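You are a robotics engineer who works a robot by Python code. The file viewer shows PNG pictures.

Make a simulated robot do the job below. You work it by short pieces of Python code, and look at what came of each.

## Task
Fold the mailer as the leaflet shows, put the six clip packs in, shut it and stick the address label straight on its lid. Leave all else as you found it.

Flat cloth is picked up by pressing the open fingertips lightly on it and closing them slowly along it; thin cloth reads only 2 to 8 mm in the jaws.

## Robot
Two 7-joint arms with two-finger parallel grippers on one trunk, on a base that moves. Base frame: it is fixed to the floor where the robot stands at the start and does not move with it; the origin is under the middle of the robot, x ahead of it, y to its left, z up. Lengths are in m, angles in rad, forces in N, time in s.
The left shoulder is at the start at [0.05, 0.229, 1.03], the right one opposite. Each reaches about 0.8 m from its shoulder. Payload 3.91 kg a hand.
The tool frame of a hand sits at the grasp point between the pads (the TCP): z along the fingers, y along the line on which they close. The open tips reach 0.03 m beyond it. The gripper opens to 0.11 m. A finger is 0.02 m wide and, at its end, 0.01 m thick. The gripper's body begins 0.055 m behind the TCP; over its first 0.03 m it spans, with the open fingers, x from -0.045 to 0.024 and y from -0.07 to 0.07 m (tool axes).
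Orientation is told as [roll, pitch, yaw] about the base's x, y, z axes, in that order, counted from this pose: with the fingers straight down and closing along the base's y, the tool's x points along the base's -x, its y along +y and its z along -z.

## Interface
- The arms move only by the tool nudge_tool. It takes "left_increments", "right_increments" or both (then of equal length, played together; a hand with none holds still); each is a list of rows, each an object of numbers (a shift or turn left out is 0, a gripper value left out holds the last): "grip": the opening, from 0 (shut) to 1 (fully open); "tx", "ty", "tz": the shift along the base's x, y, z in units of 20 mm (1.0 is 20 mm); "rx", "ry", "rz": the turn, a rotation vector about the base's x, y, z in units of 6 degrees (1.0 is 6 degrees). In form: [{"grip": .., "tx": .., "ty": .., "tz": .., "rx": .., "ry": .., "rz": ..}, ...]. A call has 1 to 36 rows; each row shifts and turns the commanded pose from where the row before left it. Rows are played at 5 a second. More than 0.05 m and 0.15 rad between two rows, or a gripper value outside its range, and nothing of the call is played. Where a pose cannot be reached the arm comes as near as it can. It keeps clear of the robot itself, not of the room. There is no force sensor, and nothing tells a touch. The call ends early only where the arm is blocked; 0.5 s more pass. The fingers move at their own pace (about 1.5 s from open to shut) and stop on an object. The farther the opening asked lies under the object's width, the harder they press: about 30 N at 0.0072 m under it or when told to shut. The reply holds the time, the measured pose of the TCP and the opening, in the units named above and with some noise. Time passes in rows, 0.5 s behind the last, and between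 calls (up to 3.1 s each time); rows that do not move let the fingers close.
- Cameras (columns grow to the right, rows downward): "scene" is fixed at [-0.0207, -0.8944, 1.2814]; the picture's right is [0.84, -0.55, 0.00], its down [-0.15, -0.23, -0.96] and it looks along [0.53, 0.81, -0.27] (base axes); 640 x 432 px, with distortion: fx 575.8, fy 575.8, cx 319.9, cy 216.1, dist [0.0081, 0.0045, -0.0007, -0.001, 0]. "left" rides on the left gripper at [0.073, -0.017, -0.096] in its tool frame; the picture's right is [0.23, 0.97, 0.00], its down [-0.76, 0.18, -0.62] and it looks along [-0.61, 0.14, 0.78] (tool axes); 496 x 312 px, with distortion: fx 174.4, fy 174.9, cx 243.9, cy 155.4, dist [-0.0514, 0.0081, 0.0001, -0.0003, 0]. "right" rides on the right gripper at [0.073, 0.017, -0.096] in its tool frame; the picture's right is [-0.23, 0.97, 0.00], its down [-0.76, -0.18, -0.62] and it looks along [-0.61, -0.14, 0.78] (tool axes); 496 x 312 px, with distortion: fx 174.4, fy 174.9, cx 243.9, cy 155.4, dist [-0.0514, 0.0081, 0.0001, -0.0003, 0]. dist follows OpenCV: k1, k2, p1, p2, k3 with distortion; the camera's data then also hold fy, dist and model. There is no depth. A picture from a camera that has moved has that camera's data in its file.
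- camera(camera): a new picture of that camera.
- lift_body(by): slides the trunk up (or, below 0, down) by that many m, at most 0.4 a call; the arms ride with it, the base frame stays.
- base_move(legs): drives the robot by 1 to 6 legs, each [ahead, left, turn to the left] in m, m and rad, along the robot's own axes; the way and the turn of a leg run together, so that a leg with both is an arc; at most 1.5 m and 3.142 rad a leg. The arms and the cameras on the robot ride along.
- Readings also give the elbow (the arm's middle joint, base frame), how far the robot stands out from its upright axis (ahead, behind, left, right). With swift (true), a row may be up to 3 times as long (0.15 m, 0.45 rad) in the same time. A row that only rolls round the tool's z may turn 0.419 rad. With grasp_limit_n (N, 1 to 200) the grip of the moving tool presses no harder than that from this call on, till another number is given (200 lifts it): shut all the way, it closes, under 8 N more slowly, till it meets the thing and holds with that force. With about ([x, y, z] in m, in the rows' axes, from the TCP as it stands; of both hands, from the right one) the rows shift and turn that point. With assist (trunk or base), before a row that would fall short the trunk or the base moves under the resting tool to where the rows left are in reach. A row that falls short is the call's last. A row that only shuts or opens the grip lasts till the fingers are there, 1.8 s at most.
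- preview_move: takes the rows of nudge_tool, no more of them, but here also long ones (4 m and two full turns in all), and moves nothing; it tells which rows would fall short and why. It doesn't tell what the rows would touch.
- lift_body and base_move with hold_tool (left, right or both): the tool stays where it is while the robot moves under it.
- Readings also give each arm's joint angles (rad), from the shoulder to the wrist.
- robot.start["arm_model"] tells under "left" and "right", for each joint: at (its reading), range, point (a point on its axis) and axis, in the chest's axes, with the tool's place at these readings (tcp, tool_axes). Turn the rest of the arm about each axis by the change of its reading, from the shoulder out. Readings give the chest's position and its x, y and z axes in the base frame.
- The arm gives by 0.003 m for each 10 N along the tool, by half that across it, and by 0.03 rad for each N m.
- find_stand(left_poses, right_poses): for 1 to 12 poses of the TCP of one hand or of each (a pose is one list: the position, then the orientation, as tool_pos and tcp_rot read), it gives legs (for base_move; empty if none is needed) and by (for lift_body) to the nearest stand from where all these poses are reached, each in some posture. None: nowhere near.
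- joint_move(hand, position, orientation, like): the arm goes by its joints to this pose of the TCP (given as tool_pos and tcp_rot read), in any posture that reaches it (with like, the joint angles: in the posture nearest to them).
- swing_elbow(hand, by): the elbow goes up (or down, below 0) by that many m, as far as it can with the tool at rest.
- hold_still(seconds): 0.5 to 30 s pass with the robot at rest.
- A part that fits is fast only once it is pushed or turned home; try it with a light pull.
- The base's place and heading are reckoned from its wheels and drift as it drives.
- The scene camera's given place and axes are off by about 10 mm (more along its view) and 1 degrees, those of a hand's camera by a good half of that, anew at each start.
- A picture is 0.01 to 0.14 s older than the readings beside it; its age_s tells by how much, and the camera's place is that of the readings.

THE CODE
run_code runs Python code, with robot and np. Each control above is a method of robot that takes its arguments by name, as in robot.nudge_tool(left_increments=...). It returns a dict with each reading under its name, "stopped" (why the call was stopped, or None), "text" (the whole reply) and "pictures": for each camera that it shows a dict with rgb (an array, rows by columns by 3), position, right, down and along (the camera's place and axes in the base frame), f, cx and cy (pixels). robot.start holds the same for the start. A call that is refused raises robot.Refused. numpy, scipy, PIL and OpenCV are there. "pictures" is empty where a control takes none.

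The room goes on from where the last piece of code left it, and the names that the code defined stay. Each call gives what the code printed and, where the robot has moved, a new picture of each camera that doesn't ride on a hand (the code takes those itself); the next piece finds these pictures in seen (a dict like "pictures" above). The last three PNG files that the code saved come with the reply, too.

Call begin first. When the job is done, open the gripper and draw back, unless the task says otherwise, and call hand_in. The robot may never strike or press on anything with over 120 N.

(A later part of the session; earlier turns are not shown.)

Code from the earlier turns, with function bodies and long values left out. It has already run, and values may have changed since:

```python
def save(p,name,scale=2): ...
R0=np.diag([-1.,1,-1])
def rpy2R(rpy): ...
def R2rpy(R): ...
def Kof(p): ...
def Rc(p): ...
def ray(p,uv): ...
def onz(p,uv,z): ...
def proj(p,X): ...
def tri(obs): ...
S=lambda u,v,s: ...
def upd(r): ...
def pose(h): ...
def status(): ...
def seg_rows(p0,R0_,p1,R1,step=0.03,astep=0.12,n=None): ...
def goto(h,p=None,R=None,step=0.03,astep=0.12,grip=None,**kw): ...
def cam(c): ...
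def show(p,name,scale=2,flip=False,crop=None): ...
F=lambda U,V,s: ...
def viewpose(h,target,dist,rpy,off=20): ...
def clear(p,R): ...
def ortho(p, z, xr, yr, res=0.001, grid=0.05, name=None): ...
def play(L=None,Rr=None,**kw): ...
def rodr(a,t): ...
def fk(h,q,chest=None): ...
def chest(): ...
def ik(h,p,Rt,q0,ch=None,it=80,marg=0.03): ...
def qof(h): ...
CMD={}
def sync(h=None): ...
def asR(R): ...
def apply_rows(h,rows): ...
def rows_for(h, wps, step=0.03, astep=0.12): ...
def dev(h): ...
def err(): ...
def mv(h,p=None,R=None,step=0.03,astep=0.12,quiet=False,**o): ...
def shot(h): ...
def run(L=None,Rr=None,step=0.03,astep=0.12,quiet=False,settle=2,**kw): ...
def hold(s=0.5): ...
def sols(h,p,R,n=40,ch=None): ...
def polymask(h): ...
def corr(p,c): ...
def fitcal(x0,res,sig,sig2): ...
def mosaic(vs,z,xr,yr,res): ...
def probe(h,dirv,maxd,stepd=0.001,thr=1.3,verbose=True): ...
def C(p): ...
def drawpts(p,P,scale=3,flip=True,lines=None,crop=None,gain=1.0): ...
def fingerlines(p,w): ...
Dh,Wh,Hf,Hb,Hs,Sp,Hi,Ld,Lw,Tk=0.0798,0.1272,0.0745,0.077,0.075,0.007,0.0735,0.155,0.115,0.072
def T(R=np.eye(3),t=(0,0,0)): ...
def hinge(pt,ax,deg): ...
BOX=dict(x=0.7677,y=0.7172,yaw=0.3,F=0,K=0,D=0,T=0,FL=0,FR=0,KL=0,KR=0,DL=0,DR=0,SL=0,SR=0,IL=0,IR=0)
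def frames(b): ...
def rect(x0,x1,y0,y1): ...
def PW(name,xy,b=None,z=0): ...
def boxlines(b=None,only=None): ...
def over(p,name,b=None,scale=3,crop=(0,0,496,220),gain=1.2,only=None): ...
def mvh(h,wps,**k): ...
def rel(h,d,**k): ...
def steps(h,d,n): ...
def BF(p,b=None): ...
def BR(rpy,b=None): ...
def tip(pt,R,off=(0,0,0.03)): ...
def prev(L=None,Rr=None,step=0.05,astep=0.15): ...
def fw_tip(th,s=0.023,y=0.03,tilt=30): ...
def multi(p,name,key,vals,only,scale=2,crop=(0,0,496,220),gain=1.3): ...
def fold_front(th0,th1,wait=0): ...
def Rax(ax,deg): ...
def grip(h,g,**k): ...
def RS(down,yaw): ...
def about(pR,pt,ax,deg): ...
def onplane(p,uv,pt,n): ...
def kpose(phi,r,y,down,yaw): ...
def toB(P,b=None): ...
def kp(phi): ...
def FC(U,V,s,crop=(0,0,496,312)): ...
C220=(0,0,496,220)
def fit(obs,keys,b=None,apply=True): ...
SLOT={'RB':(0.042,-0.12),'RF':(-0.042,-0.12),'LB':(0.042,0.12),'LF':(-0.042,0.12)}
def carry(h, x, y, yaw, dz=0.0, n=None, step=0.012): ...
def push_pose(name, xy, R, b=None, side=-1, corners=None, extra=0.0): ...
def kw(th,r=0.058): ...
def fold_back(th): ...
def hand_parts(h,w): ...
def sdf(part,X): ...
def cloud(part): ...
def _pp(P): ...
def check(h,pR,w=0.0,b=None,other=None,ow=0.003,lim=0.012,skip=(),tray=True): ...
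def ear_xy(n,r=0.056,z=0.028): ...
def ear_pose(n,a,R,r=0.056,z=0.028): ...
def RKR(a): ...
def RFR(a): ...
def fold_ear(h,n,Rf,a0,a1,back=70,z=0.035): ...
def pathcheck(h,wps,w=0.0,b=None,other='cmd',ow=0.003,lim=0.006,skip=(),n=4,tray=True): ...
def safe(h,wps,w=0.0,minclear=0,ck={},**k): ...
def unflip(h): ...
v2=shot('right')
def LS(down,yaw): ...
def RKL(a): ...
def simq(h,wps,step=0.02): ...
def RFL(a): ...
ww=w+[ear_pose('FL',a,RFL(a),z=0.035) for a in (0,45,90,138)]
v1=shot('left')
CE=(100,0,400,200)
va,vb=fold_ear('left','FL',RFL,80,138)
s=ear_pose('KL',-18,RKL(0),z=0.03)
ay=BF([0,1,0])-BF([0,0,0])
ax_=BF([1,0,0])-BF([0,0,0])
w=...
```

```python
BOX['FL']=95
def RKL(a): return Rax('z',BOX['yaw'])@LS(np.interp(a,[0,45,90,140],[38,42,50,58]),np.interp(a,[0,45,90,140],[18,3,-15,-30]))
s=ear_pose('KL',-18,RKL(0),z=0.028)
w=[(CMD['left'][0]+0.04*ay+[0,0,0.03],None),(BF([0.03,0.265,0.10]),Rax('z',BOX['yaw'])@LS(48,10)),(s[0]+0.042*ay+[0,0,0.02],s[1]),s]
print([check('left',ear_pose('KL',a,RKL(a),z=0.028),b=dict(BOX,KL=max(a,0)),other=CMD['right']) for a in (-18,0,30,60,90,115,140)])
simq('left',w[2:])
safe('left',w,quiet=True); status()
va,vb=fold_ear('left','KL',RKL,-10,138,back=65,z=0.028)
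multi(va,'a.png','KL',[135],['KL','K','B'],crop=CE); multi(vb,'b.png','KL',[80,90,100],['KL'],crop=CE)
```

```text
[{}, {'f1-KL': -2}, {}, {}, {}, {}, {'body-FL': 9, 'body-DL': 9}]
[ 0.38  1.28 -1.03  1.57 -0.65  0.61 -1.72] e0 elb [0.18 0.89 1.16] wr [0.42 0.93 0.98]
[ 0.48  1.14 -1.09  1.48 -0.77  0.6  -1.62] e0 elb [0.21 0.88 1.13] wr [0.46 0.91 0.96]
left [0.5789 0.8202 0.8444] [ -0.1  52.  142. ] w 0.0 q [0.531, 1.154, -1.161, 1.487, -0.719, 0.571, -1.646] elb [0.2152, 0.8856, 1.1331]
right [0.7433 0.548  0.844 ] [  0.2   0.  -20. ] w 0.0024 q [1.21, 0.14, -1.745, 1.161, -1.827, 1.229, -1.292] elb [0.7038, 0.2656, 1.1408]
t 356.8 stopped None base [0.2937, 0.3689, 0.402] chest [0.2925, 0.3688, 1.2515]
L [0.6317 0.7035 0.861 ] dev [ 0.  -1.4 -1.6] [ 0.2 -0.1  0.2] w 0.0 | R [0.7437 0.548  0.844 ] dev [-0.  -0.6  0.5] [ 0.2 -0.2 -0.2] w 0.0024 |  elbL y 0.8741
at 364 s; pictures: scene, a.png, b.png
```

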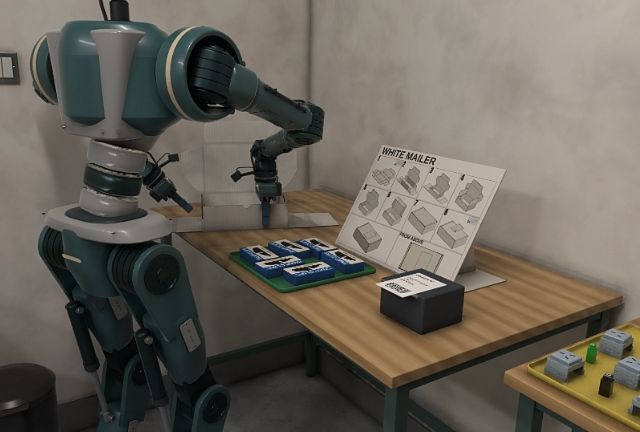

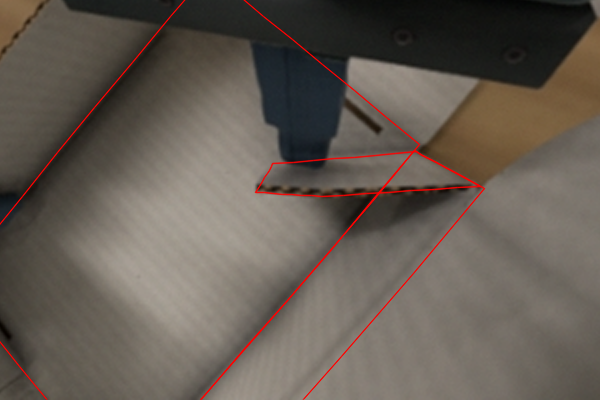

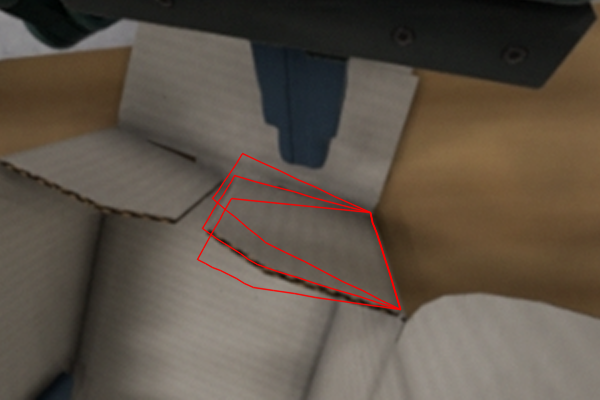

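```python
BOX['KL']=90
Rn=Rax('z',BOX['yaw'])@LS(35,25)
def kn(a): return push_pose('K',(Dh+0.058,0.10),Rn,dict(BOX,K=a))
w=[(CMD['left'][0]+0.04*ay+[0,0,0.02],None),(BF([0.07,0.245,0.075]),Rax('z',BOX['yaw'])@LS(38,10)),(kn(65)[0]+0.075*ay+0.0*ax_,Rn),kn(68)]
simq('left',w[2:])
safe('left',w,quiet=True)
mvh('left',[kn(a) for a in (80,86,90,93)],step=0.005)
va=shot('left')
mvh('left',[kn(72)],step=0.005,quiet=True)
vb=shot('left'); multi(va,'a.png','K',[80,90],['K'],crop=CE); multi(vb,'b.png','K',[80,90],['K'],crop=CE)
```

```text
[ 1.    1.18 -1.73  1.41 -0.29  0.7  -1.99] e0 elb [0.25 0.9  1.17] wr [0.47 0.94 0.97]
[ 1.08  1.   -1.76  1.32 -0.33  0.64 -1.86] e0 elb [0.3  0.89 1.16] wr [0.54 0.91 0.98]
near [(3, 1.0, {'body-DL': 3})]
L [0.638  0.7773 0.8776] dev [-1.  -1.  -1.2] [ 0.2 -0.4  0.2] w 0.0 | R [0.7435 0.5481 0.8441] dev [-0.2 -0.5  0.6] [ 0.4 -0.2 -0.3] w 0.0024 |  elbL y 0.8913
at 370 s; pictures: scene, a.png, b.png
```

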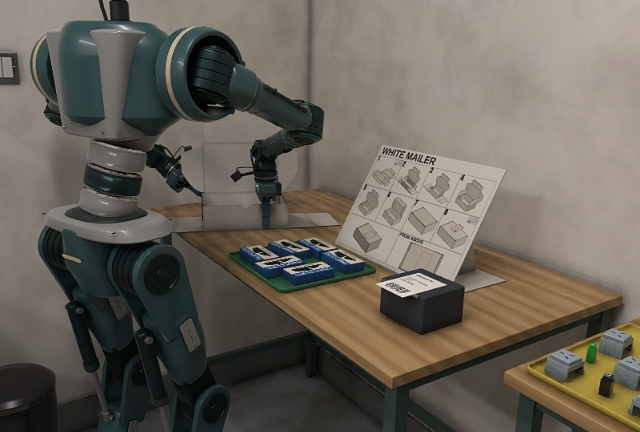

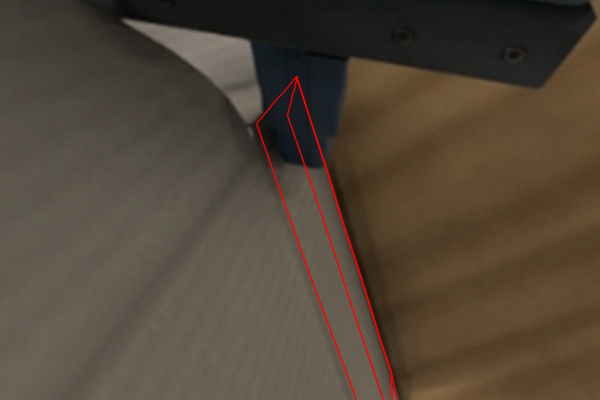

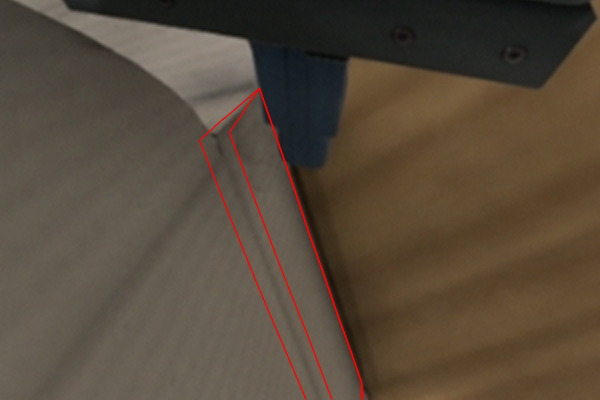

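```python
BOX['K']=85
HT=0.0015   # half board; hinge lines lie in the mid-plane
def sidepose(n,S,I,tau,w=None,r=0.055,gap=0.0005,xo=0.0):
    s=1 if n=='L' else -1; b=dict(BOX,**{'S'+n:S,'I'+n:I}); f=frames(b); M=f['I'+n].copy(); M[2,3]-=HT
    R=BR(Rax('x',-s*tau)@R0); ty=R[:,1]*s; tz=R[:,2]; nin=M[:3,2]; y0=Wh+Hs+Sp
    pt=lambda rr:(M@np.array([xo,s*(y0+rr),-HT,1]))[:3]
    if S+I<90-tau: up=pt(Hi)+tz*(Hi-r); pad=up+ty*0.0095
    else:
        P=pt(r)
        if (-ty)@nin>0: pad=P+ty*0.0095      # outer edge of the upper tip touches
        else: pad=P                          # pad edge touches
    out=(BF([0,s,0])-BF([0,0,0]))
    if w is None:
        w=((BF([0,s*(Wh+HT+gap),0])-pad)@out)/(ty@out)
    low=pad+ty*w
    return pad+ty*w/2-tz*0.03,R,w,toB(low)
def tauI(I): return np.interp(I,[45,60,90,120,150,180],[56,50,35,20,8,0])
def planA(n):
    out=[]
    for S in list(np.arange(0,44,4))+list(np.arange(44,90,5.75))+[90]:
        I=min(0.95*S,45); tau=np.interp(S,[0,45,90],[45,45,56]); w=np.interp(S,[0,25,60,90],[0,0,0.075,0.075])
        out.append((S,I,tau,w))
    return out
for S,I,tau,w in planA('L')[::3]+planA('L')[-1:]:
    p,R,w,low=sidepose('L',S,I,tau,w); print(S,round(I),round(w,3),low.round(3),check('left',(p,R),w,b=dict(BOX,SL=S,IL=I),other=CMD['right']))
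for I in (45,55,65,80,95,110,125,140,155,170,180):
    p,R,w,low=sidepose('L',90,I,tauI(I)); print(I,round(w,4),low.round(3),check('left',(p,R),w,b=dict(BOX,SL=90,IL=I),other=CMD['right']))
s0=sidepose('L',0,0,45,0)
w=[(kn(68)[0]+0.09*ay,Rn),(BF([0.05,0.29,0.10]),Rax('z',70)@LS(60,0)),(BF([0.0,0.33,0.08]),s0[1]),(s0[0]+0.035*ay+[0,0,-0.008],s0[1])]
print(pathcheck('left',w))
simq('left',w+[sidepose('L',*k)[:2] for k in planA('L')[::6]]+[sidepose('L',90,I,tauI(I))[:2] for I in (45,110,180)])
```

```text
0 0 0.0 [ 0.     0.276 -0.023] {}
12 11 0.0 [0.    0.269 0.024] {}
24 23 0.0 [0.    0.247 0.065] {}
36 34 0.024 [0.    0.236 0.076] {}
49.75 45 0.053 [0.    0.218 0.072] {}
67.0 45 0.075 [0.    0.191 0.061] {}
84.25 45 0.075 [0.    0.143 0.062] {'f2t-IL': -2}
90 45 0.075 [0.    0.129 0.058] {'f2t-IL': -2}
45 0.076 [0.    0.129 0.057] {'f2t-IL': -2}
55 0.0803 [0.    0.129 0.049] {'f2t-IL': -2}
65 0.0814 [-0.     0.129  0.044] {'f2t-IL': -2}
80 0.0789 [-0.     0.129  0.039] {'f2t-IL': -2}
95 0.0736 [0.    0.129 0.035] {'f2t-IL': -2}
110 0.0661 [0.    0.129 0.032] {'f2t-IL': -2}
125 0.0569 [0.    0.129 0.029] {'f2t-IL': -2}
140 0.0461 [0.    0.129 0.025] {'f2t-IL': -2}
155 0.0337 [0.    0.129 0.022] {'f2t-IL': -2}
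170 0.02 [0.    0.129 0.019] {'f2t-IL': -2}
180 0.0105 [0.    0.129 0.018] {'f1t-SL': -1, 'f1-SL': -1, 'f2t-FL': -2, 'f2t-IL': -1, 'f2-FL': -2, 'f2-IL': -1}
[]
[ 0.7   1.22 -1.35  1.44 -0.5   0.74 -1.87] e0 elb [0.22 0.89 1.16] wr [0.45 0.94 0.98]
[ 0.92  1.59 -1.66  2.2  -2.04  0.46 -0.01] e0 elb [0.14 0.89 1.24] wr [0.37 0.82 1.07]
[ 1.51  1.76 -2.54  2.21 -2.86  0.02 -1.04] e0 elb [0.09 0.86 1.24] wr [0.28 0.8  1.02]
[ 1.19  1.32 -2.57  1.92 -1.51 -0.47 -2.24] e0 elb [0.2 0.9 1.2] wr [0.28 0.8  0.93]
[ 1.22  1.27 -2.53  1.96 -1.31 -0.43 -2.38] e0 elb [0.22 0.9  1.2 ] wr [0.31 0.79 0.94]
[ 1.53  1.48 -2.57  2.2  -0.71 -0.21 -3.  ] e11 elb [0.17 0.9  1.23] wr [0.34 0.78 1.01]
[ 1.61  1.33 -2.57  2.22 -0.57 -0.3  -3.  ] e18 elb [0.21 0.91 1.24] wr [0.38 0.77 1.03]
[ 1.47  1.12 -2.36  2.14 -0.61 -0.41 -2.84] e0 elb [0.28 0.91 1.22] wr [0.44 0.74 1.02]
[ 1.41  1.08 -2.31  2.1  -0.65 -0.43 -2.79] e0 elb [0.29 0.9  1.21] wr [0.45 0.74 1.01]
[ 1.66  0.59 -2.57  1.98  0.17 -0.5  -3.  ] e51 elb [0.43 0.85 1.26] wr [0.52 0.69 1.02]
[ 1.68  0.28 -2.57  2.07  0.7  -0.8  -3.  ] e132 elb [0.5  0.79 1.27] wr [0.52 0.6  1.03]
at 370 s; pictures: none, as the robot has not moved
```

```python
safe('left',[w[0],(BF([0.05,0.27,0.10]),Rax('z',70)@LS(65,0)),(BF([0.0,0.30,0.09]),BR(Rax('x',-15)@R0))],quiet=True); status()
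r=upd(robot.swing_elbow(hand='left',by=-0.17)); print(r['text'].split('\n')[-1]); status()
ww=[(BF([0.0,0.33,0.07]),s0[1]),w[3]]+[sidepose('L',*k)[:2] for k in planA('L')[::6]]+[sidepose('L',90,I,tauI(I))[:2] for I in (45,110,180)]
simq('left',ww); prev(L=ww)
```

```text
left [0.4373 0.7435 0.8897] [-15.4   0.3  69.8] w 0.0 q [0.96, 1.47, -1.719, 2.316, -2.264, 0.829, -1.271] elb [0.17, 0.8977, 1.2231]
right [0.7434 0.5481 0.844 ] [  0.2  -0.1 -20. ] w 0.0024 q [1.204, 0.134, -1.747, 1.154, -1.829, 1.223, -1.292] elb [0.7024, 0.2706, 1.1411]
t 375.2 stopped None base [0.2937, 0.3689, 0.402] chest [0.2934, 0.3689, 1.2541]
chest axes: [[0.9203, 0.3912, 0.0003], [-0.3912, 0.9203, 0.0001], [-0.0002, -0.0002, 1.0]]
left [0.4374 0.7434 0.8898] [-15.3  -0.1  70. ] w 0.0 q [-0.466, 0.841, 0.033, 2.325, -2.327, 1.407, -1.806] elb [0.0931, 0.7837, 1.0582]
right [0.7434 0.5481 0.844 ] [  0.2  -0.1 -20. ] w 0.0024 q [1.208, 0.138, -1.745, 1.159, -1.829, 1.227, -1.29] elb [0.7034, 0.2675, 1.1388]
t 378.4 stopped None base [0.2937, 0.3689, 0.402] chest [0.2934, 0.3687, 1.2515]
[-0.92  0.68  0.35  2.18 -1.8   0.75 -2.52] e0 elb [0.01 0.71 1.09] wr [0.28 0.8  1.01]
[-0.78  0.62  0.17  1.92 -1.74  0.67 -2.76] e0 elb [0.03 0.7  1.06] wr [0.28 0.8  0.93]
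[-0.69  0.62  0.1   1.95 -1.89  0.69 -2.59] e0 elb [0.05 0.71 1.04] wr [0.31 0.79 0.94]
[-0.69  0.67  0.2   2.23 -2.04  0.86 -2.25] e0 elb [0.05 0.72 1.05] wr [0.34 0.78 1.02]
[-0.5   0.65  0.09  2.27 -2.17  0.96 -2.08] e0 elb [0.08 0.73 1.03] wr [0.38 0.76 1.05]
[-0.28  0.52 -0.09  2.13 -2.24  0.89 -2.1 ] e0 elb [0.14 0.72 0.99] wr [0.44 0.74 1.02]
[-0.25  0.49 -0.12  2.1  -2.24  0.86 -2.12] e0 elb [0.15 0.71 0.98] wr [0.45 0.74 1.01]
[ 0.11  0.42 -0.37  1.97 -2.58  1.47 -1.8 ] e0 elb [0.25 0.73 0.97] wr [0.54 0.71 1.05]
[ 0.32  0.35 -0.54  1.76 -2.67  1.84 -1.73] e0 elb [0.31 0.73 0.98] wr [0.6  0.68 1.04]
every row is in reach
at 378 s; pictures: scene
```

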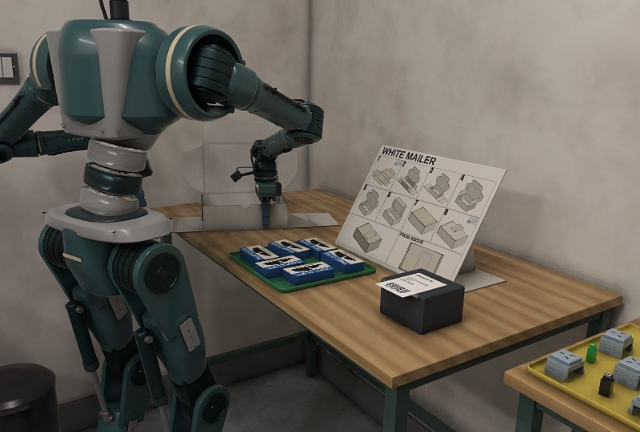

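```python
safe('left',ww[:2]); status()
v1=shot('left'); over(v1,'a.png',scale=2,crop=(0,0,496,312))
```

```text
L [0.408  0.7562 0.7918] dev [ 1.   0.6 -1.6] [-0.2 -0.1  0.1] w 0.0 | R [0.7434 0.5481 0.844 ] dev [-0.3 -0.5  0.5] [ 0.1 -0.2  0. ] w 0.0024 |  elbL y 0.7025
left [0.408  0.7562 0.7918] [-45.2   0.2  70.1] w 0.0 q [-0.775, 0.611, 0.173, 1.906, -1.728, 0.677, -2.78] elb [0.0311, 0.7025, 1.058]
right [0.7434 0.5481 0.844 ] [  0.2  -0.1 -20. ] w 0.0024 q [1.206, 0.136, -1.747, 1.157, -1.829, 1.225, -1.292] elb [0.7034, 0.2675, 1.1388]
t 381.1 stopped None base [0.2937, 0.3689, 0.402] chest [0.2946, 0.3691, 1.2538]
at 381 s; pictures: scene, a.png
```

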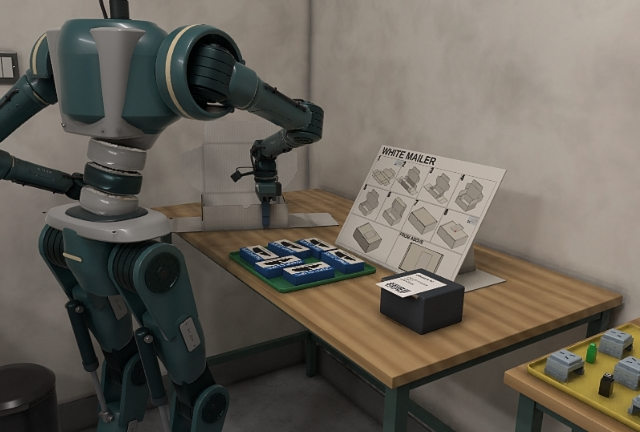

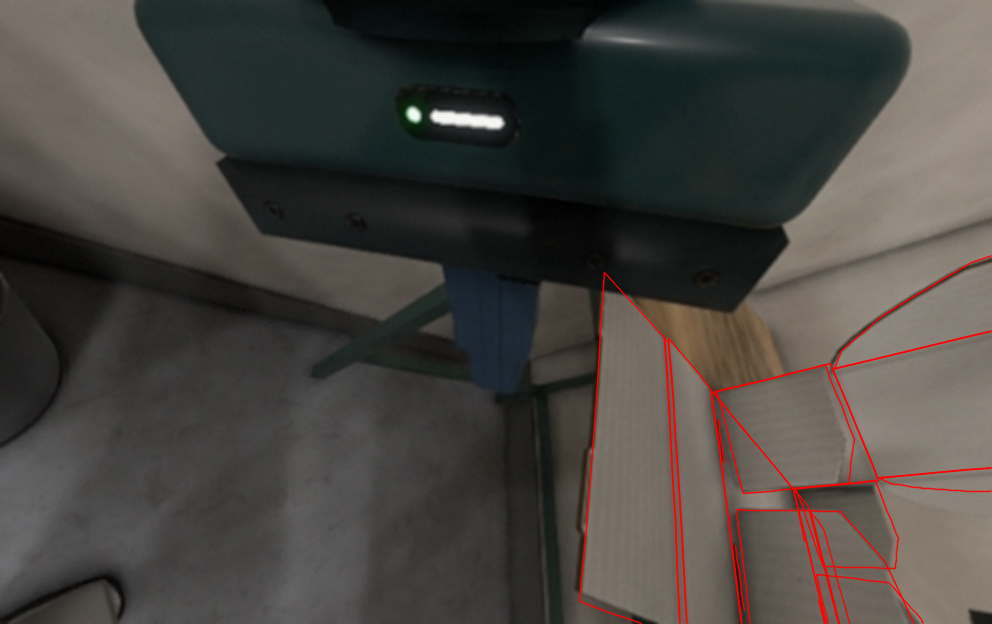

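```python
def side_wps(n,lst,nrow=2):
    out=[];lw=None
    for k in lst:
        p,R,w,_=sidepose(n,*k); o=dict(n=nrow)
        if lw is None or abs(w-lw)>=0.0032: o['grip']=np.clip(w/0.11,0,1); lw=w
        out.append((p,R,o))
    return out
PA=planA('L')
mvh('left',[(s0[0]+0.002*ay+[0,0,-0.006],s0[1])],step=0.01,quiet=True)
mvh('left',side_wps('L',PA[:10]))
v1=shot('left'); over(v1,'a.png',dict(BOX,SL=PA[9][0],IL=PA[9][1]),scale=2,crop=(0,0,400,230),only=['SL','PL','IL','KL'])
mvh('left',side_wps('L',PA[10:16]))
v1=shot('left'); over(v1,'b.png',dict(BOX,SL=PA[15][0],IL=PA[15][1]),scale=2,crop=(0,0,400,230),only=['SL','PL','IL','KL'])
```

```text
L [0.4855 0.7294 0.9079] dev [-0.6  2.5 -0.7] [-0.1  0.1 -0. ] w 0.0233 | R [0.7435 0.5481 0.844 ] dev [-0.2 -0.5  0.5] [ 0.1 -0.2 -0.1] w 0.0024 |  elbL y 0.7358
L [0.5398 0.7096 0.9124] dev [-0.7  2.6  0.4] [-0.2 -0.2 -0.1] w 0.0751 | R [0.7435 0.5479 0.844 ] dev [-0.2 -0.7  0.5] [ 0.1 -0.2  0. ] w 0.0024 |  elbL y 0.7274
at 390 s; pictures: scene, a.png, b.png
```

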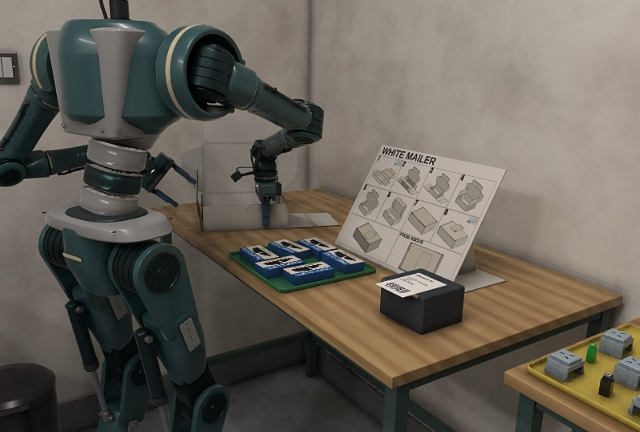

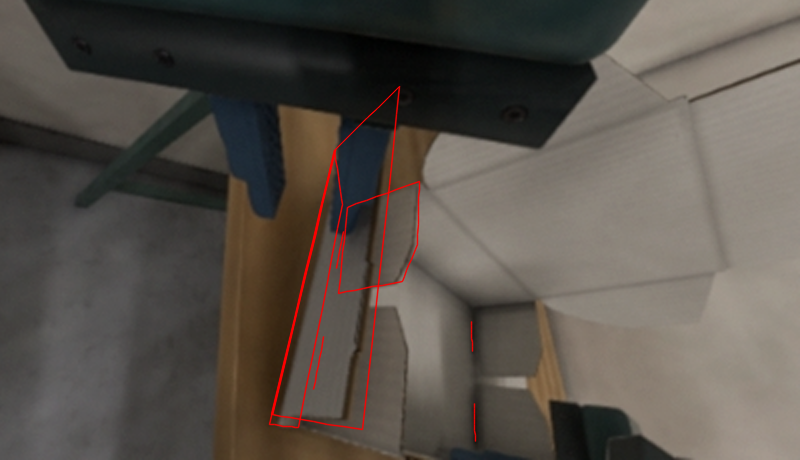

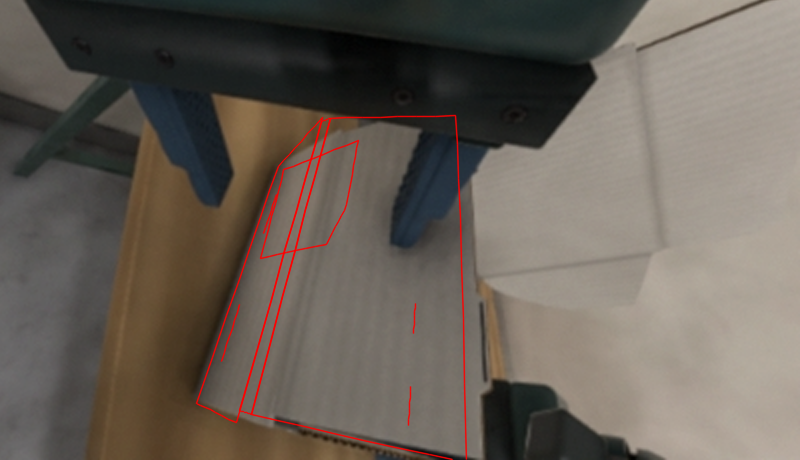

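```python
mvh('left',side_wps('L',PA[16:]))
v1=shot('left'); over(v1,'a.png',dict(BOX,SL=90,IL=45),scale=2,crop=(0,0,400,230),only=['SL','PL','IL'])
mvh('left',side_wps('L',[(90,I,tauI(I)) for I in (52,60,70,80,90,100)]))
v1=shot('left'); over(v1,'b.png',dict(BOX,SL=90,IL=100),scale=2,crop=(0,0,400,230),only=['SL','PL','IL'])
```

```text
L [0.5961 0.6878 0.9095] dev [1.2 0.6 0.9] [-0.2 -0.3  0. ] w 0.0748 | R [0.7437 0.5479 0.844 ] dev [-0.  -0.7  0.5] [ 0.1 -0.2 -0.1] w 0.0024 |  elbL y 0.7159
L [0.6132 0.683  0.8809] dev [ 0.2  2.3 -0.2] [-0.3 -0.4  0.1] w 0.0716 | R [0.7437 0.5479 0.844 ] dev [-0.  -0.7  0.5] [ 0.1 -0.2 -0.1] w 0.0024 |  elbL y 0.7248
at 395 s; pictures: scene, a.png, b.png
```

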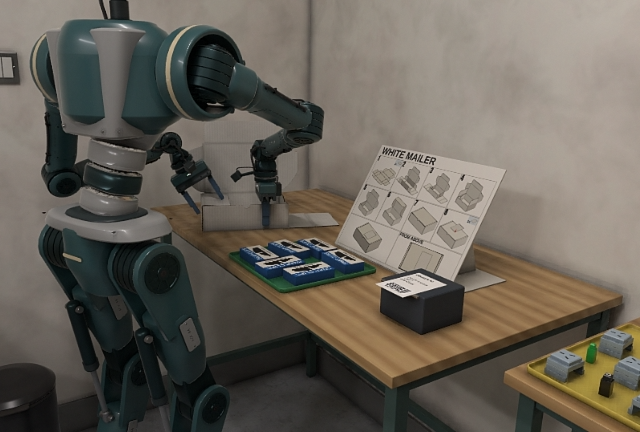

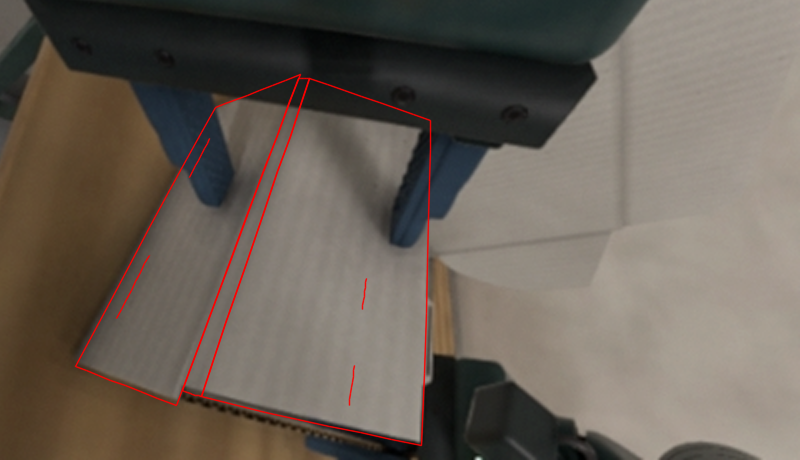

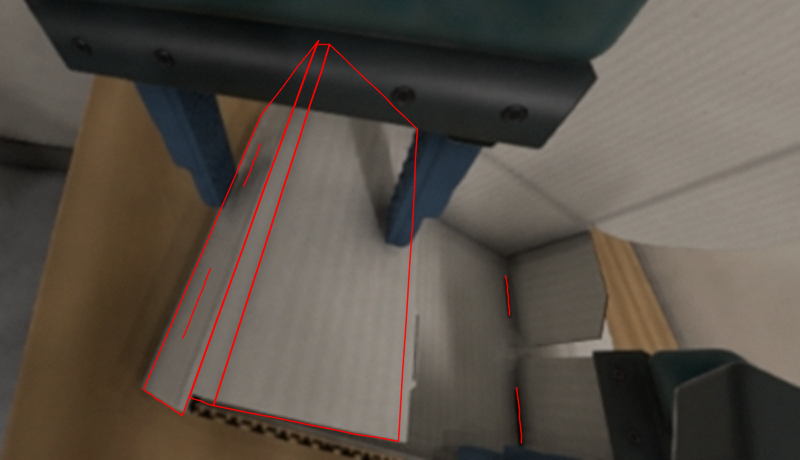

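```python
mvh('left',side_wps('L',[(90,I,tauI(I)) for I in (110,120,130,140,150)]))
v1=shot('left'); over(v1,'a.png',dict(BOX,SL=90,IL=150),scale=3,crop=(130,0,330,200),only=['SL','PL','IL'])
mvh('left',side_wps('L',[(90,I,tauI(I)) for I in (157,164,170)]))
v1=shot('left'); over(v1,'b.png',dict(BOX,SL=90,IL=170),scale=3,crop=(130,0,330,200),only=['SL','PL','IL'])
```

```text
L [0.6135 0.683  0.858 ] dev [ 1.7  1.9 -0.5] [-0.2 -0.5  0.2] w 0.038 | R [0.743  0.5481 0.844 ] dev [-0.7 -0.5  0.5] [ 0.  -0.1 -0.1] w 0.0024 |  elbL y 0.7591
L [0.6098 0.6833 0.8558] dev [3.6 0.1 3.1] [-0.6 -1.4 -0.2] w 0.0249 | R [0.7425 0.5482 0.8452] dev [-1.2 -0.4  1.7] [ 0.2 -0.1 -0.1] w 0.0024 |  elbL y 0.7805
at 399 s; pictures: scene, a.png, b.png
```

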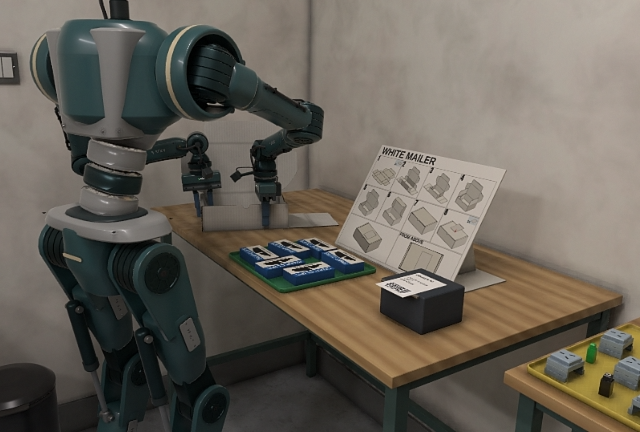

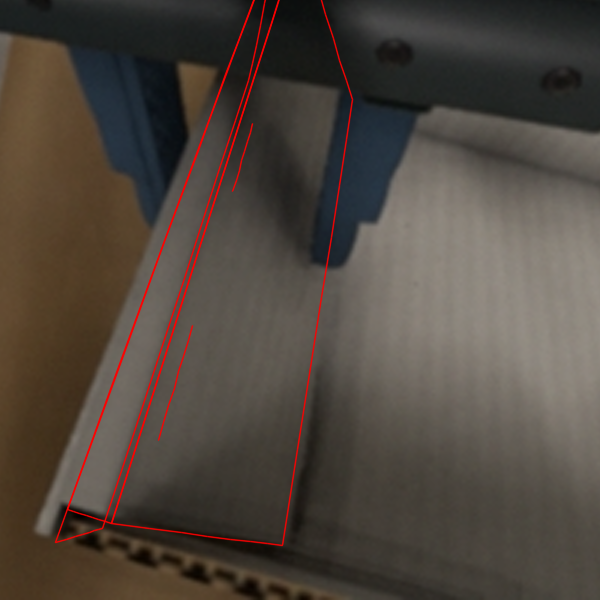

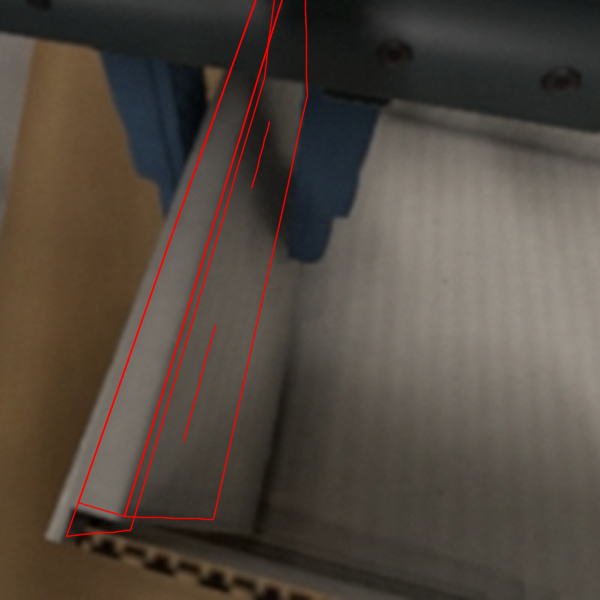

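```python
pF,RF,wF,_=sidepose('L',90,180,0)
p170=CMD['left']
mvh('left',[(p170[0]+[0,0,0.004],None,dict(n=2))])
pm,Rm,wm,_=sidepose('L',90,175,tauI(175))
mvh('left',[(pm+[0,0,0.005],Rm,dict(n=3,grip=0.014/0.11))])
v1=shot('left'); over(v1,'a.png',dict(BOX,SL=90,IL=175),scale=3,crop=(130,0,330,200),only=['SL','PL','IL'])
```

```text
L [0.6081 0.6842 0.8557] dev [ 1.9  1.  -1. ] [-0.3 -0.4 -0.2] w 0.0241 | R [0.7421 0.5497 0.8432] dev [-1.6  1.1 -0.3] [ 0.2 -0.2  0.1] w 0.0024 |  elbL y 0.7815
L [0.6063 0.6832 0.8567] dev [ 1.7 -0.5 -0.3] [-0.4 -0.9  0.1] w 0.0222 | R [0.7418 0.5495 0.8444] dev [-1.9  0.9  0.9] [ 0.2 -0.   0.3] w 0.0024 |  elbL y 0.7896
at 401 s; pictures: scene, a.png
```

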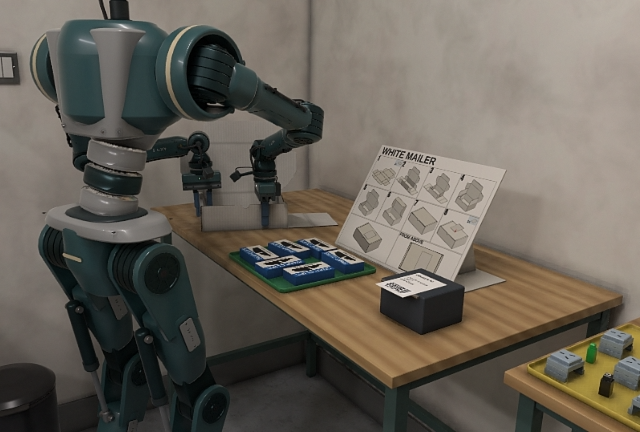

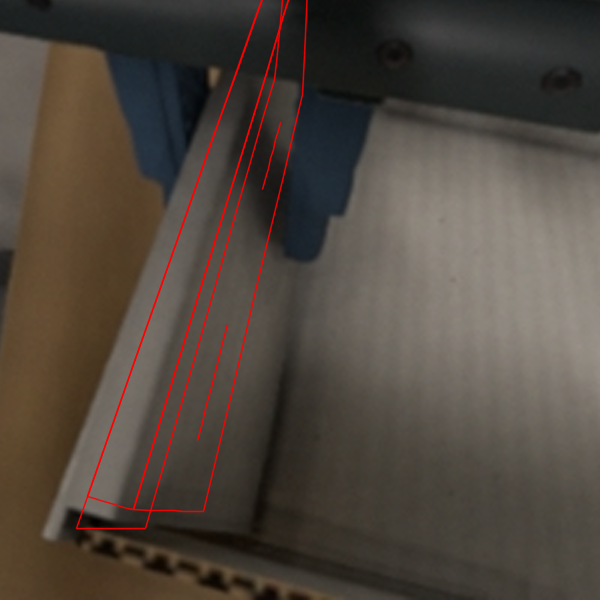

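```python
P0=CMD['left']; pivo=BF([0,Wh+HT,0.024])
for a in (4,8,12):
    mvh('left',[about(P0,pivo,ax_,-a)+(dict(n=3),)])
v1=shot('left'); over(v1,'a.png',dict(BOX,SL=90,IL=175),scale=3,crop=(130,0,330,200),only=['SL','PL','IL'])
```

```text
L [0.6032 0.6853 0.8591] dev [0.6 0.9 1.8] [-0.4 -0.1  0.1] w 0.0168 | R [0.7422 0.5493 0.8443] dev [-1.5  0.7  0.8] [ 0.4 -0.2  0.2] w 0.0024 |  elbL y 0.7934
L [0.6009 0.6866 0.8582] dev [0.3 1.4 0.6] [0.1 0.4 0.1] w 0.0164 | R [0.7423 0.5493 0.8443] dev [-1.4  0.7  0.8] [ 0.4 -0.2  0.1] w 0.0024 |  elbL y 0.7967
L [0.5995 0.6861 0.8581] dev [0.9 0.2 0.5] [0.3 1.1 0.1] w 0.0184 | R [0.7421 0.5498 0.8447] dev [-1.6  1.2  1.2] [ 0.3 -0.1  0.3] w 0.0024 |  elbL y 0.8007
at 405 s; pictures: scene, a.png
```

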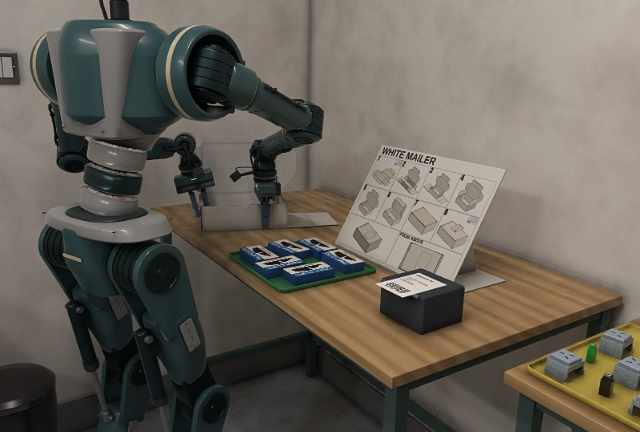

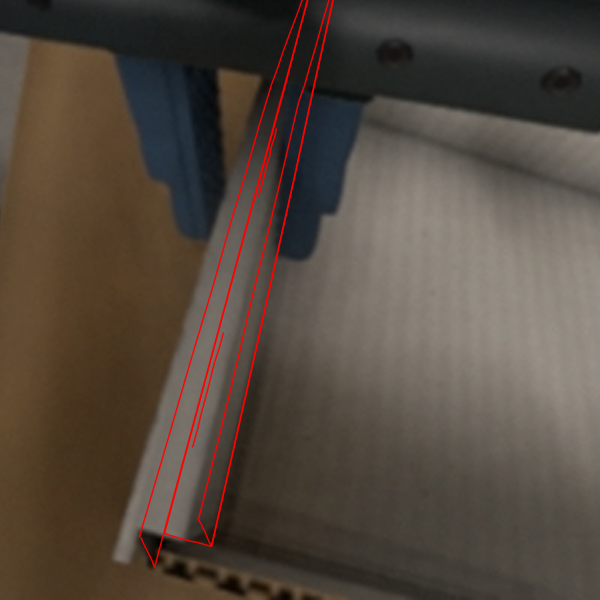

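```python
mvh('left',[about(P0,pivo,ax_,-7)+(dict(n=3,grip=0),)])
mvh('left',[about(P0,pivo,ax_,-3)+(dict(n=3),)])
mvh('left',[(pF+[0,0,0.005],RF,dict(n=3))])
mvh('left',[(pF+[0,0,0.002],RF,dict(n=3))])
v1=shot('left'); over(v1,'a.png',dict(BOX,SL=90,IL=180),scale=3,crop=(130,0,330,200),only=['SL','PL','IL'])
```

```text
L [0.6009 0.685  0.857 ] dev [-0.2  0.  -0.5] [-0.3 -0.1  0. ] w 0.0161 | R [0.7423 0.5493 0.8443] dev [-1.4  0.7  0.8] [ 0.4 -0.2  0.1] w 0.0024 |  elbL y 0.7975
L [0.6027 0.6851 0.8579] dev [-0.4  0.8  0.6] [-0.2 -0.3  0.2] w 0.0134 | R [0.7437 0.5481 0.8434] dev [-0.  -0.5 -0.1] [ 0.4 -0.2  0.1] w 0.0024 |  elbL y 0.796
L [0.6026 0.6852 0.8576] dev [-0.4  0.9  1.1] [-0.2  0.1  0. ] w 0.0085 | R [0.7434 0.5482 0.8434] dev [-0.3 -0.4 -0.1] [ 0.3 -0.2  0.1] w 0.0024 |  elbL y 0.7915
L [0.6026 0.6852 0.8575] dev [-0.4  0.9  4. ] [-0.2  0.1  0. ] w 0.0085 | R [0.7434 0.5481 0.8434] dev [-0.3 -0.5 -0.1] [ 0.4 -0.2  0.1] w 0.0024 |  elbL y 0.7893
at 410 s; pictures: scene, a.png
```

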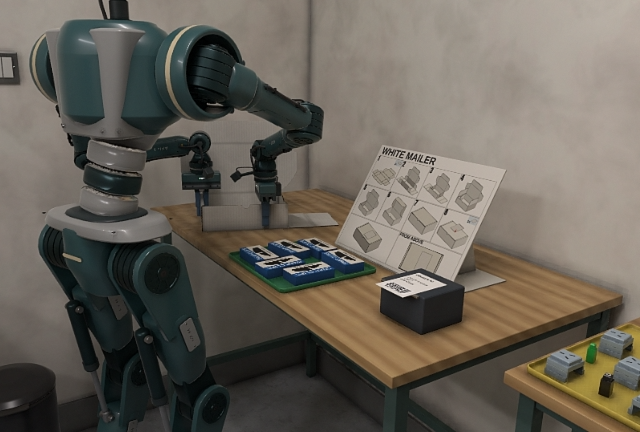

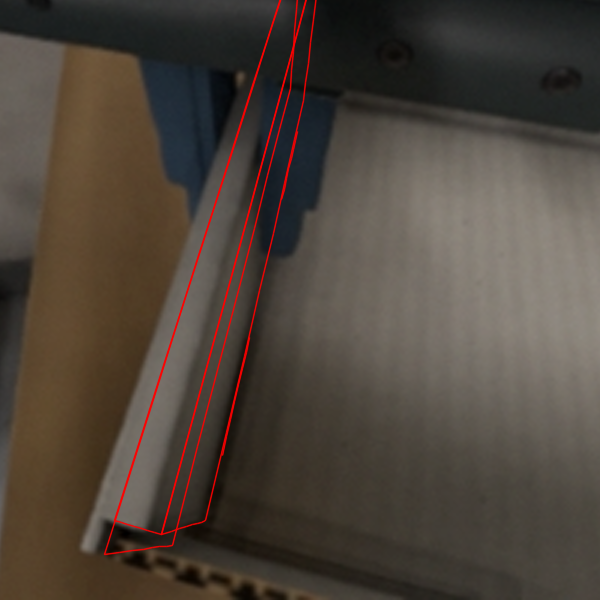

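```python
rel('left',[0,0,0.003],quiet=True)
grip('left',0.25); grip('left',0.6)
v1=shot('left'); over(v1,'a.png',dict(BOX,SL=90,IL=180),scale=3,crop=(130,0,330,200),only=['SL','PL','IL'])
mvh('left',[(CMD['left'][0]+[0,0,0.08],None),(BF([0.0,0.07,0.15]),BR([0,0,90]))],quiet=True)
v1=shot('left'); show(v1,'b.png',3,True,crop=(60,0,440,200))
```

```text
left width 0.0275
left width 0.0656
at 416 s; pictures: scene, a.png, b.png
```

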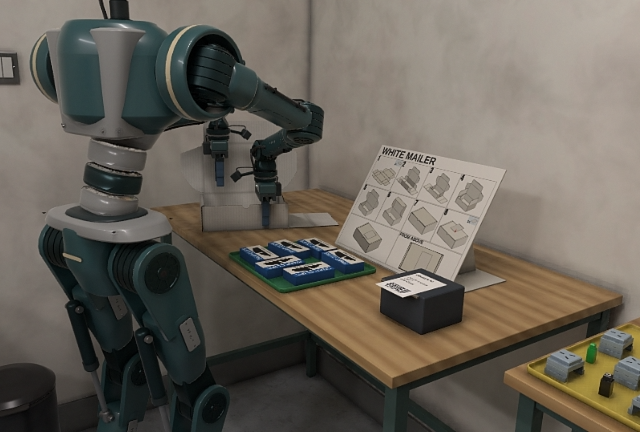

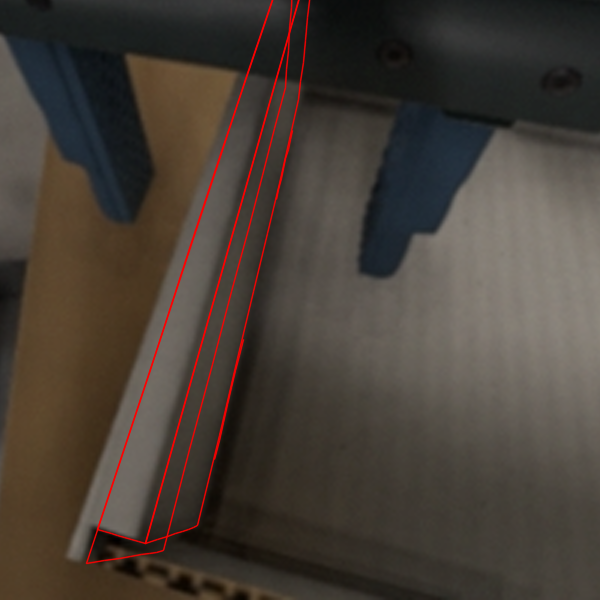

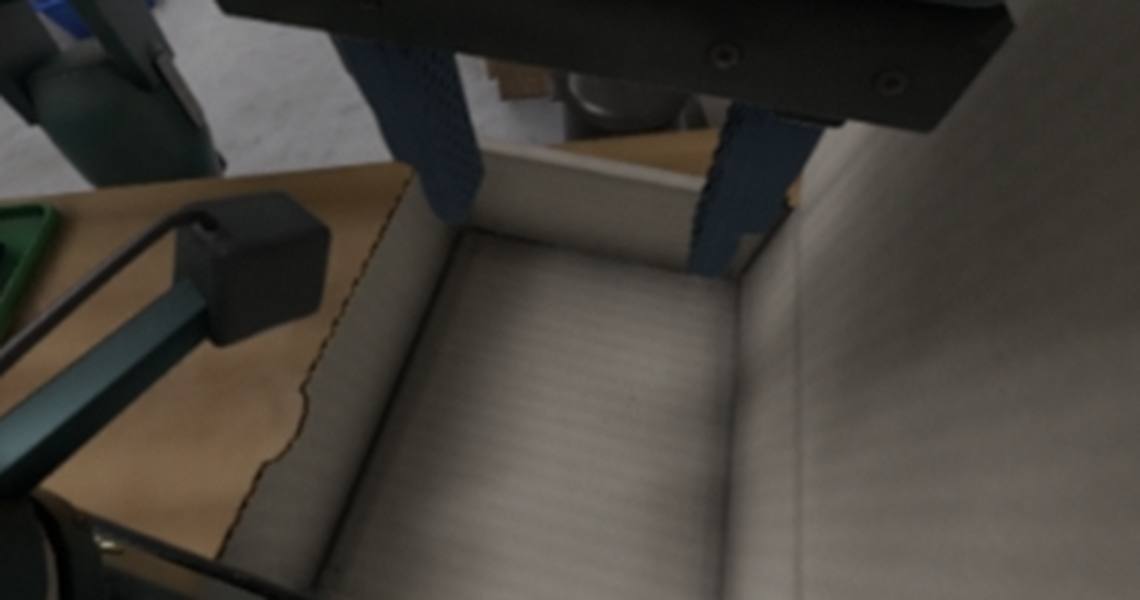

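```python
BOX.update(SL=90,IL=180,FL=90,KL=90)
safe('left',[(BF([-0.03,0.22,0.16]),BR([0,0,60])),([0.45,0.78,0.98],[0,0,110])],w=0.066,quiet=True)
r=upd(robot.lift_body(by=-0.06,hold_tool='both')); err()
carry('right',0.70,0.70,55); carry('right',0.68,0.72,20); carry('right',0.67,0.725,-10)
status()
v2=shot('right'); over(v2,'a.png',scale=2)
```

```text
L [0.452  0.7824 0.9758] dev [ 2.   2.4 -4.2] [-0.2 -0.3 -0. ] w 0.0656 | R [0.7436 0.5478 0.8434] dev [-0.1 -0.8 -0.1] [0.1 0.1 0.1] w 0.0024 |  elbL y 0.9007
L [0.453  0.7829 0.9768] dev [ 3.   2.9 -3.2] [-0.2 -0.3 -0. ] w 0.0656 | R [0.7001 0.6031 0.8446] dev [ 0.8 -0.4  1.1] [ 0.  -0.  -0.1] w 0.0024 |  elbL y 0.9007
L [0.4532 0.7831 0.9767] dev [ 3.2  3.1 -3.3] [-0.2 -0.3 -0. ] w 0.0656 | R [0.6229 0.6427 0.8436] dev [-1.2  1.3  0.1] [ 0.1 -0.4 -0.1] w 0.0024 |  elbL y 0.8988
L [0.4531 0.783  0.9767] dev [ 3.1  3.  -3.3] [-0.2 -0.3 -0. ] w 0.0656 | R [0.5801 0.6855 0.8447] dev [-2.2  0.6  1.2] [-0.1 -0.3  0.2] w 0.0024 |  elbL y 0.8988
left [0.4531 0.783  0.9767] [ -0.2   0.3 110. ] w 0.0656 q [0.824, 1.452, -0.902, 2.342, -1.681, 1.566, -0.761] elb [0.1733, 0.8988, 1.1678]
right [0.5801 0.6855 0.8447] [  0.3  -0.1 -99.8] w 0.0024 q [1.182, -0.339, -1.649, 1.004, -1.916, 1.424, 0.386] elb [0.6257, 0.3902, 1.0834]
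t 426.1 stopped None base [0.2937, 0.3689, 0.402] chest [0.2937, 0.3696, 1.1951]
at 426 s; pictures: scene, a.png
```

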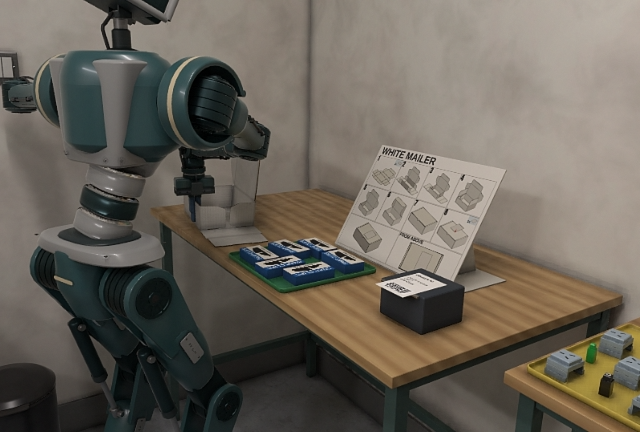

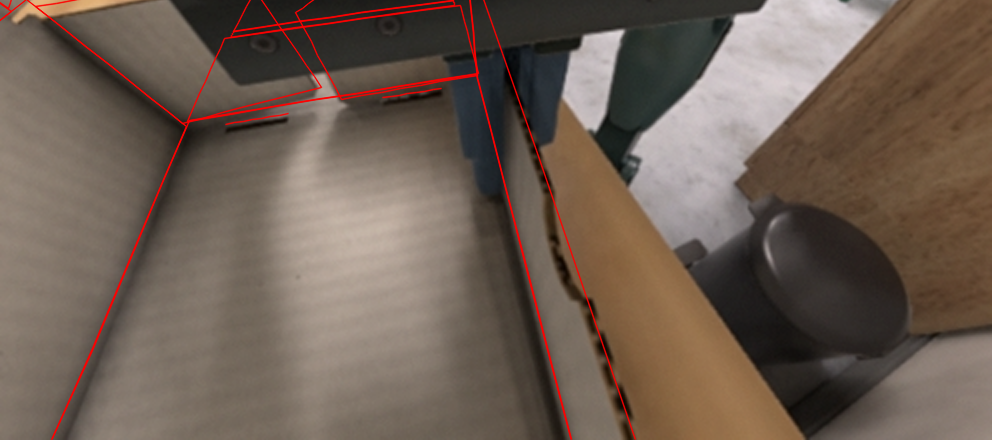

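```python
grip('right',0.3)
mvh('right',[(CMD['right'][0]+[0,0,0.10],None),([0.62,0.50,0.98],[0,0,-60],dict(grip=0)),([0.64,0.44,0.97],[0,0,-10])],quiet=True)
Rg=BR([0,0,270])
safe('left',[(BF([-Dh-0.05,0.06,0.16]),BR([0,0,190]),dict(grip=0.35)),(BF([-Dh-0.001,0.05,0.14]),Rg),(BF([-Dh-0.001,0.05,0.04]),Rg)],w=0.038)
v1=shot('left'); over(v1,'b.png',scale=2)
grip('left',0)
carry('left',0.68,0.765,-10,dz=0.0005)
v2=shot('right'); over(v2,'a.png',scale=2); status()
```

```text
right width 0.0326
L [0.6019 0.791  0.8402] dev [ 2.8  2.7 -2.8] [ 0.1  0.1 -0.1] w 0.0387 | R [0.6383 0.4408 0.9681] dev [-1.7  0.8 -1.9] [0.2 0.  0. ] w 0.0002 |  elbL y 0.8618
left width 0.0029
L [0.6117 0.8317 0.8403] dev [ 2.6  3.4 -3.2] [ 0.1  0.1 -0.2] w 0.0025 | R [0.6383 0.4409 0.9682] dev [-1.7  0.9 -1.8] [0.2 0.  0. ] w 0.0002 |  elbL y 0.8646
left [0.6117 0.8317 0.8403] [  -0.2    0.1 -100.2] w 0.0025 q [0.766, 0.836, -0.929, 1.576, -2.077, 1.564, 1.562] elb [0.3133, 0.8646, 1.0435]
right [0.6383 0.4409 0.9682] [  0.2   0.1 -10. ] w 0.0002 q [1.408, 0.531, -1.522, 2.101, -1.709, 1.609, -1.002] elb [0.7358, 0.1582, 1.1516]
t 440.0 stopped None base [0.2937, 0.3689, 0.402] chest [0.2949, 0.3686, 1.193]
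at 440 s; pictures: scene, b.png, a.png
```

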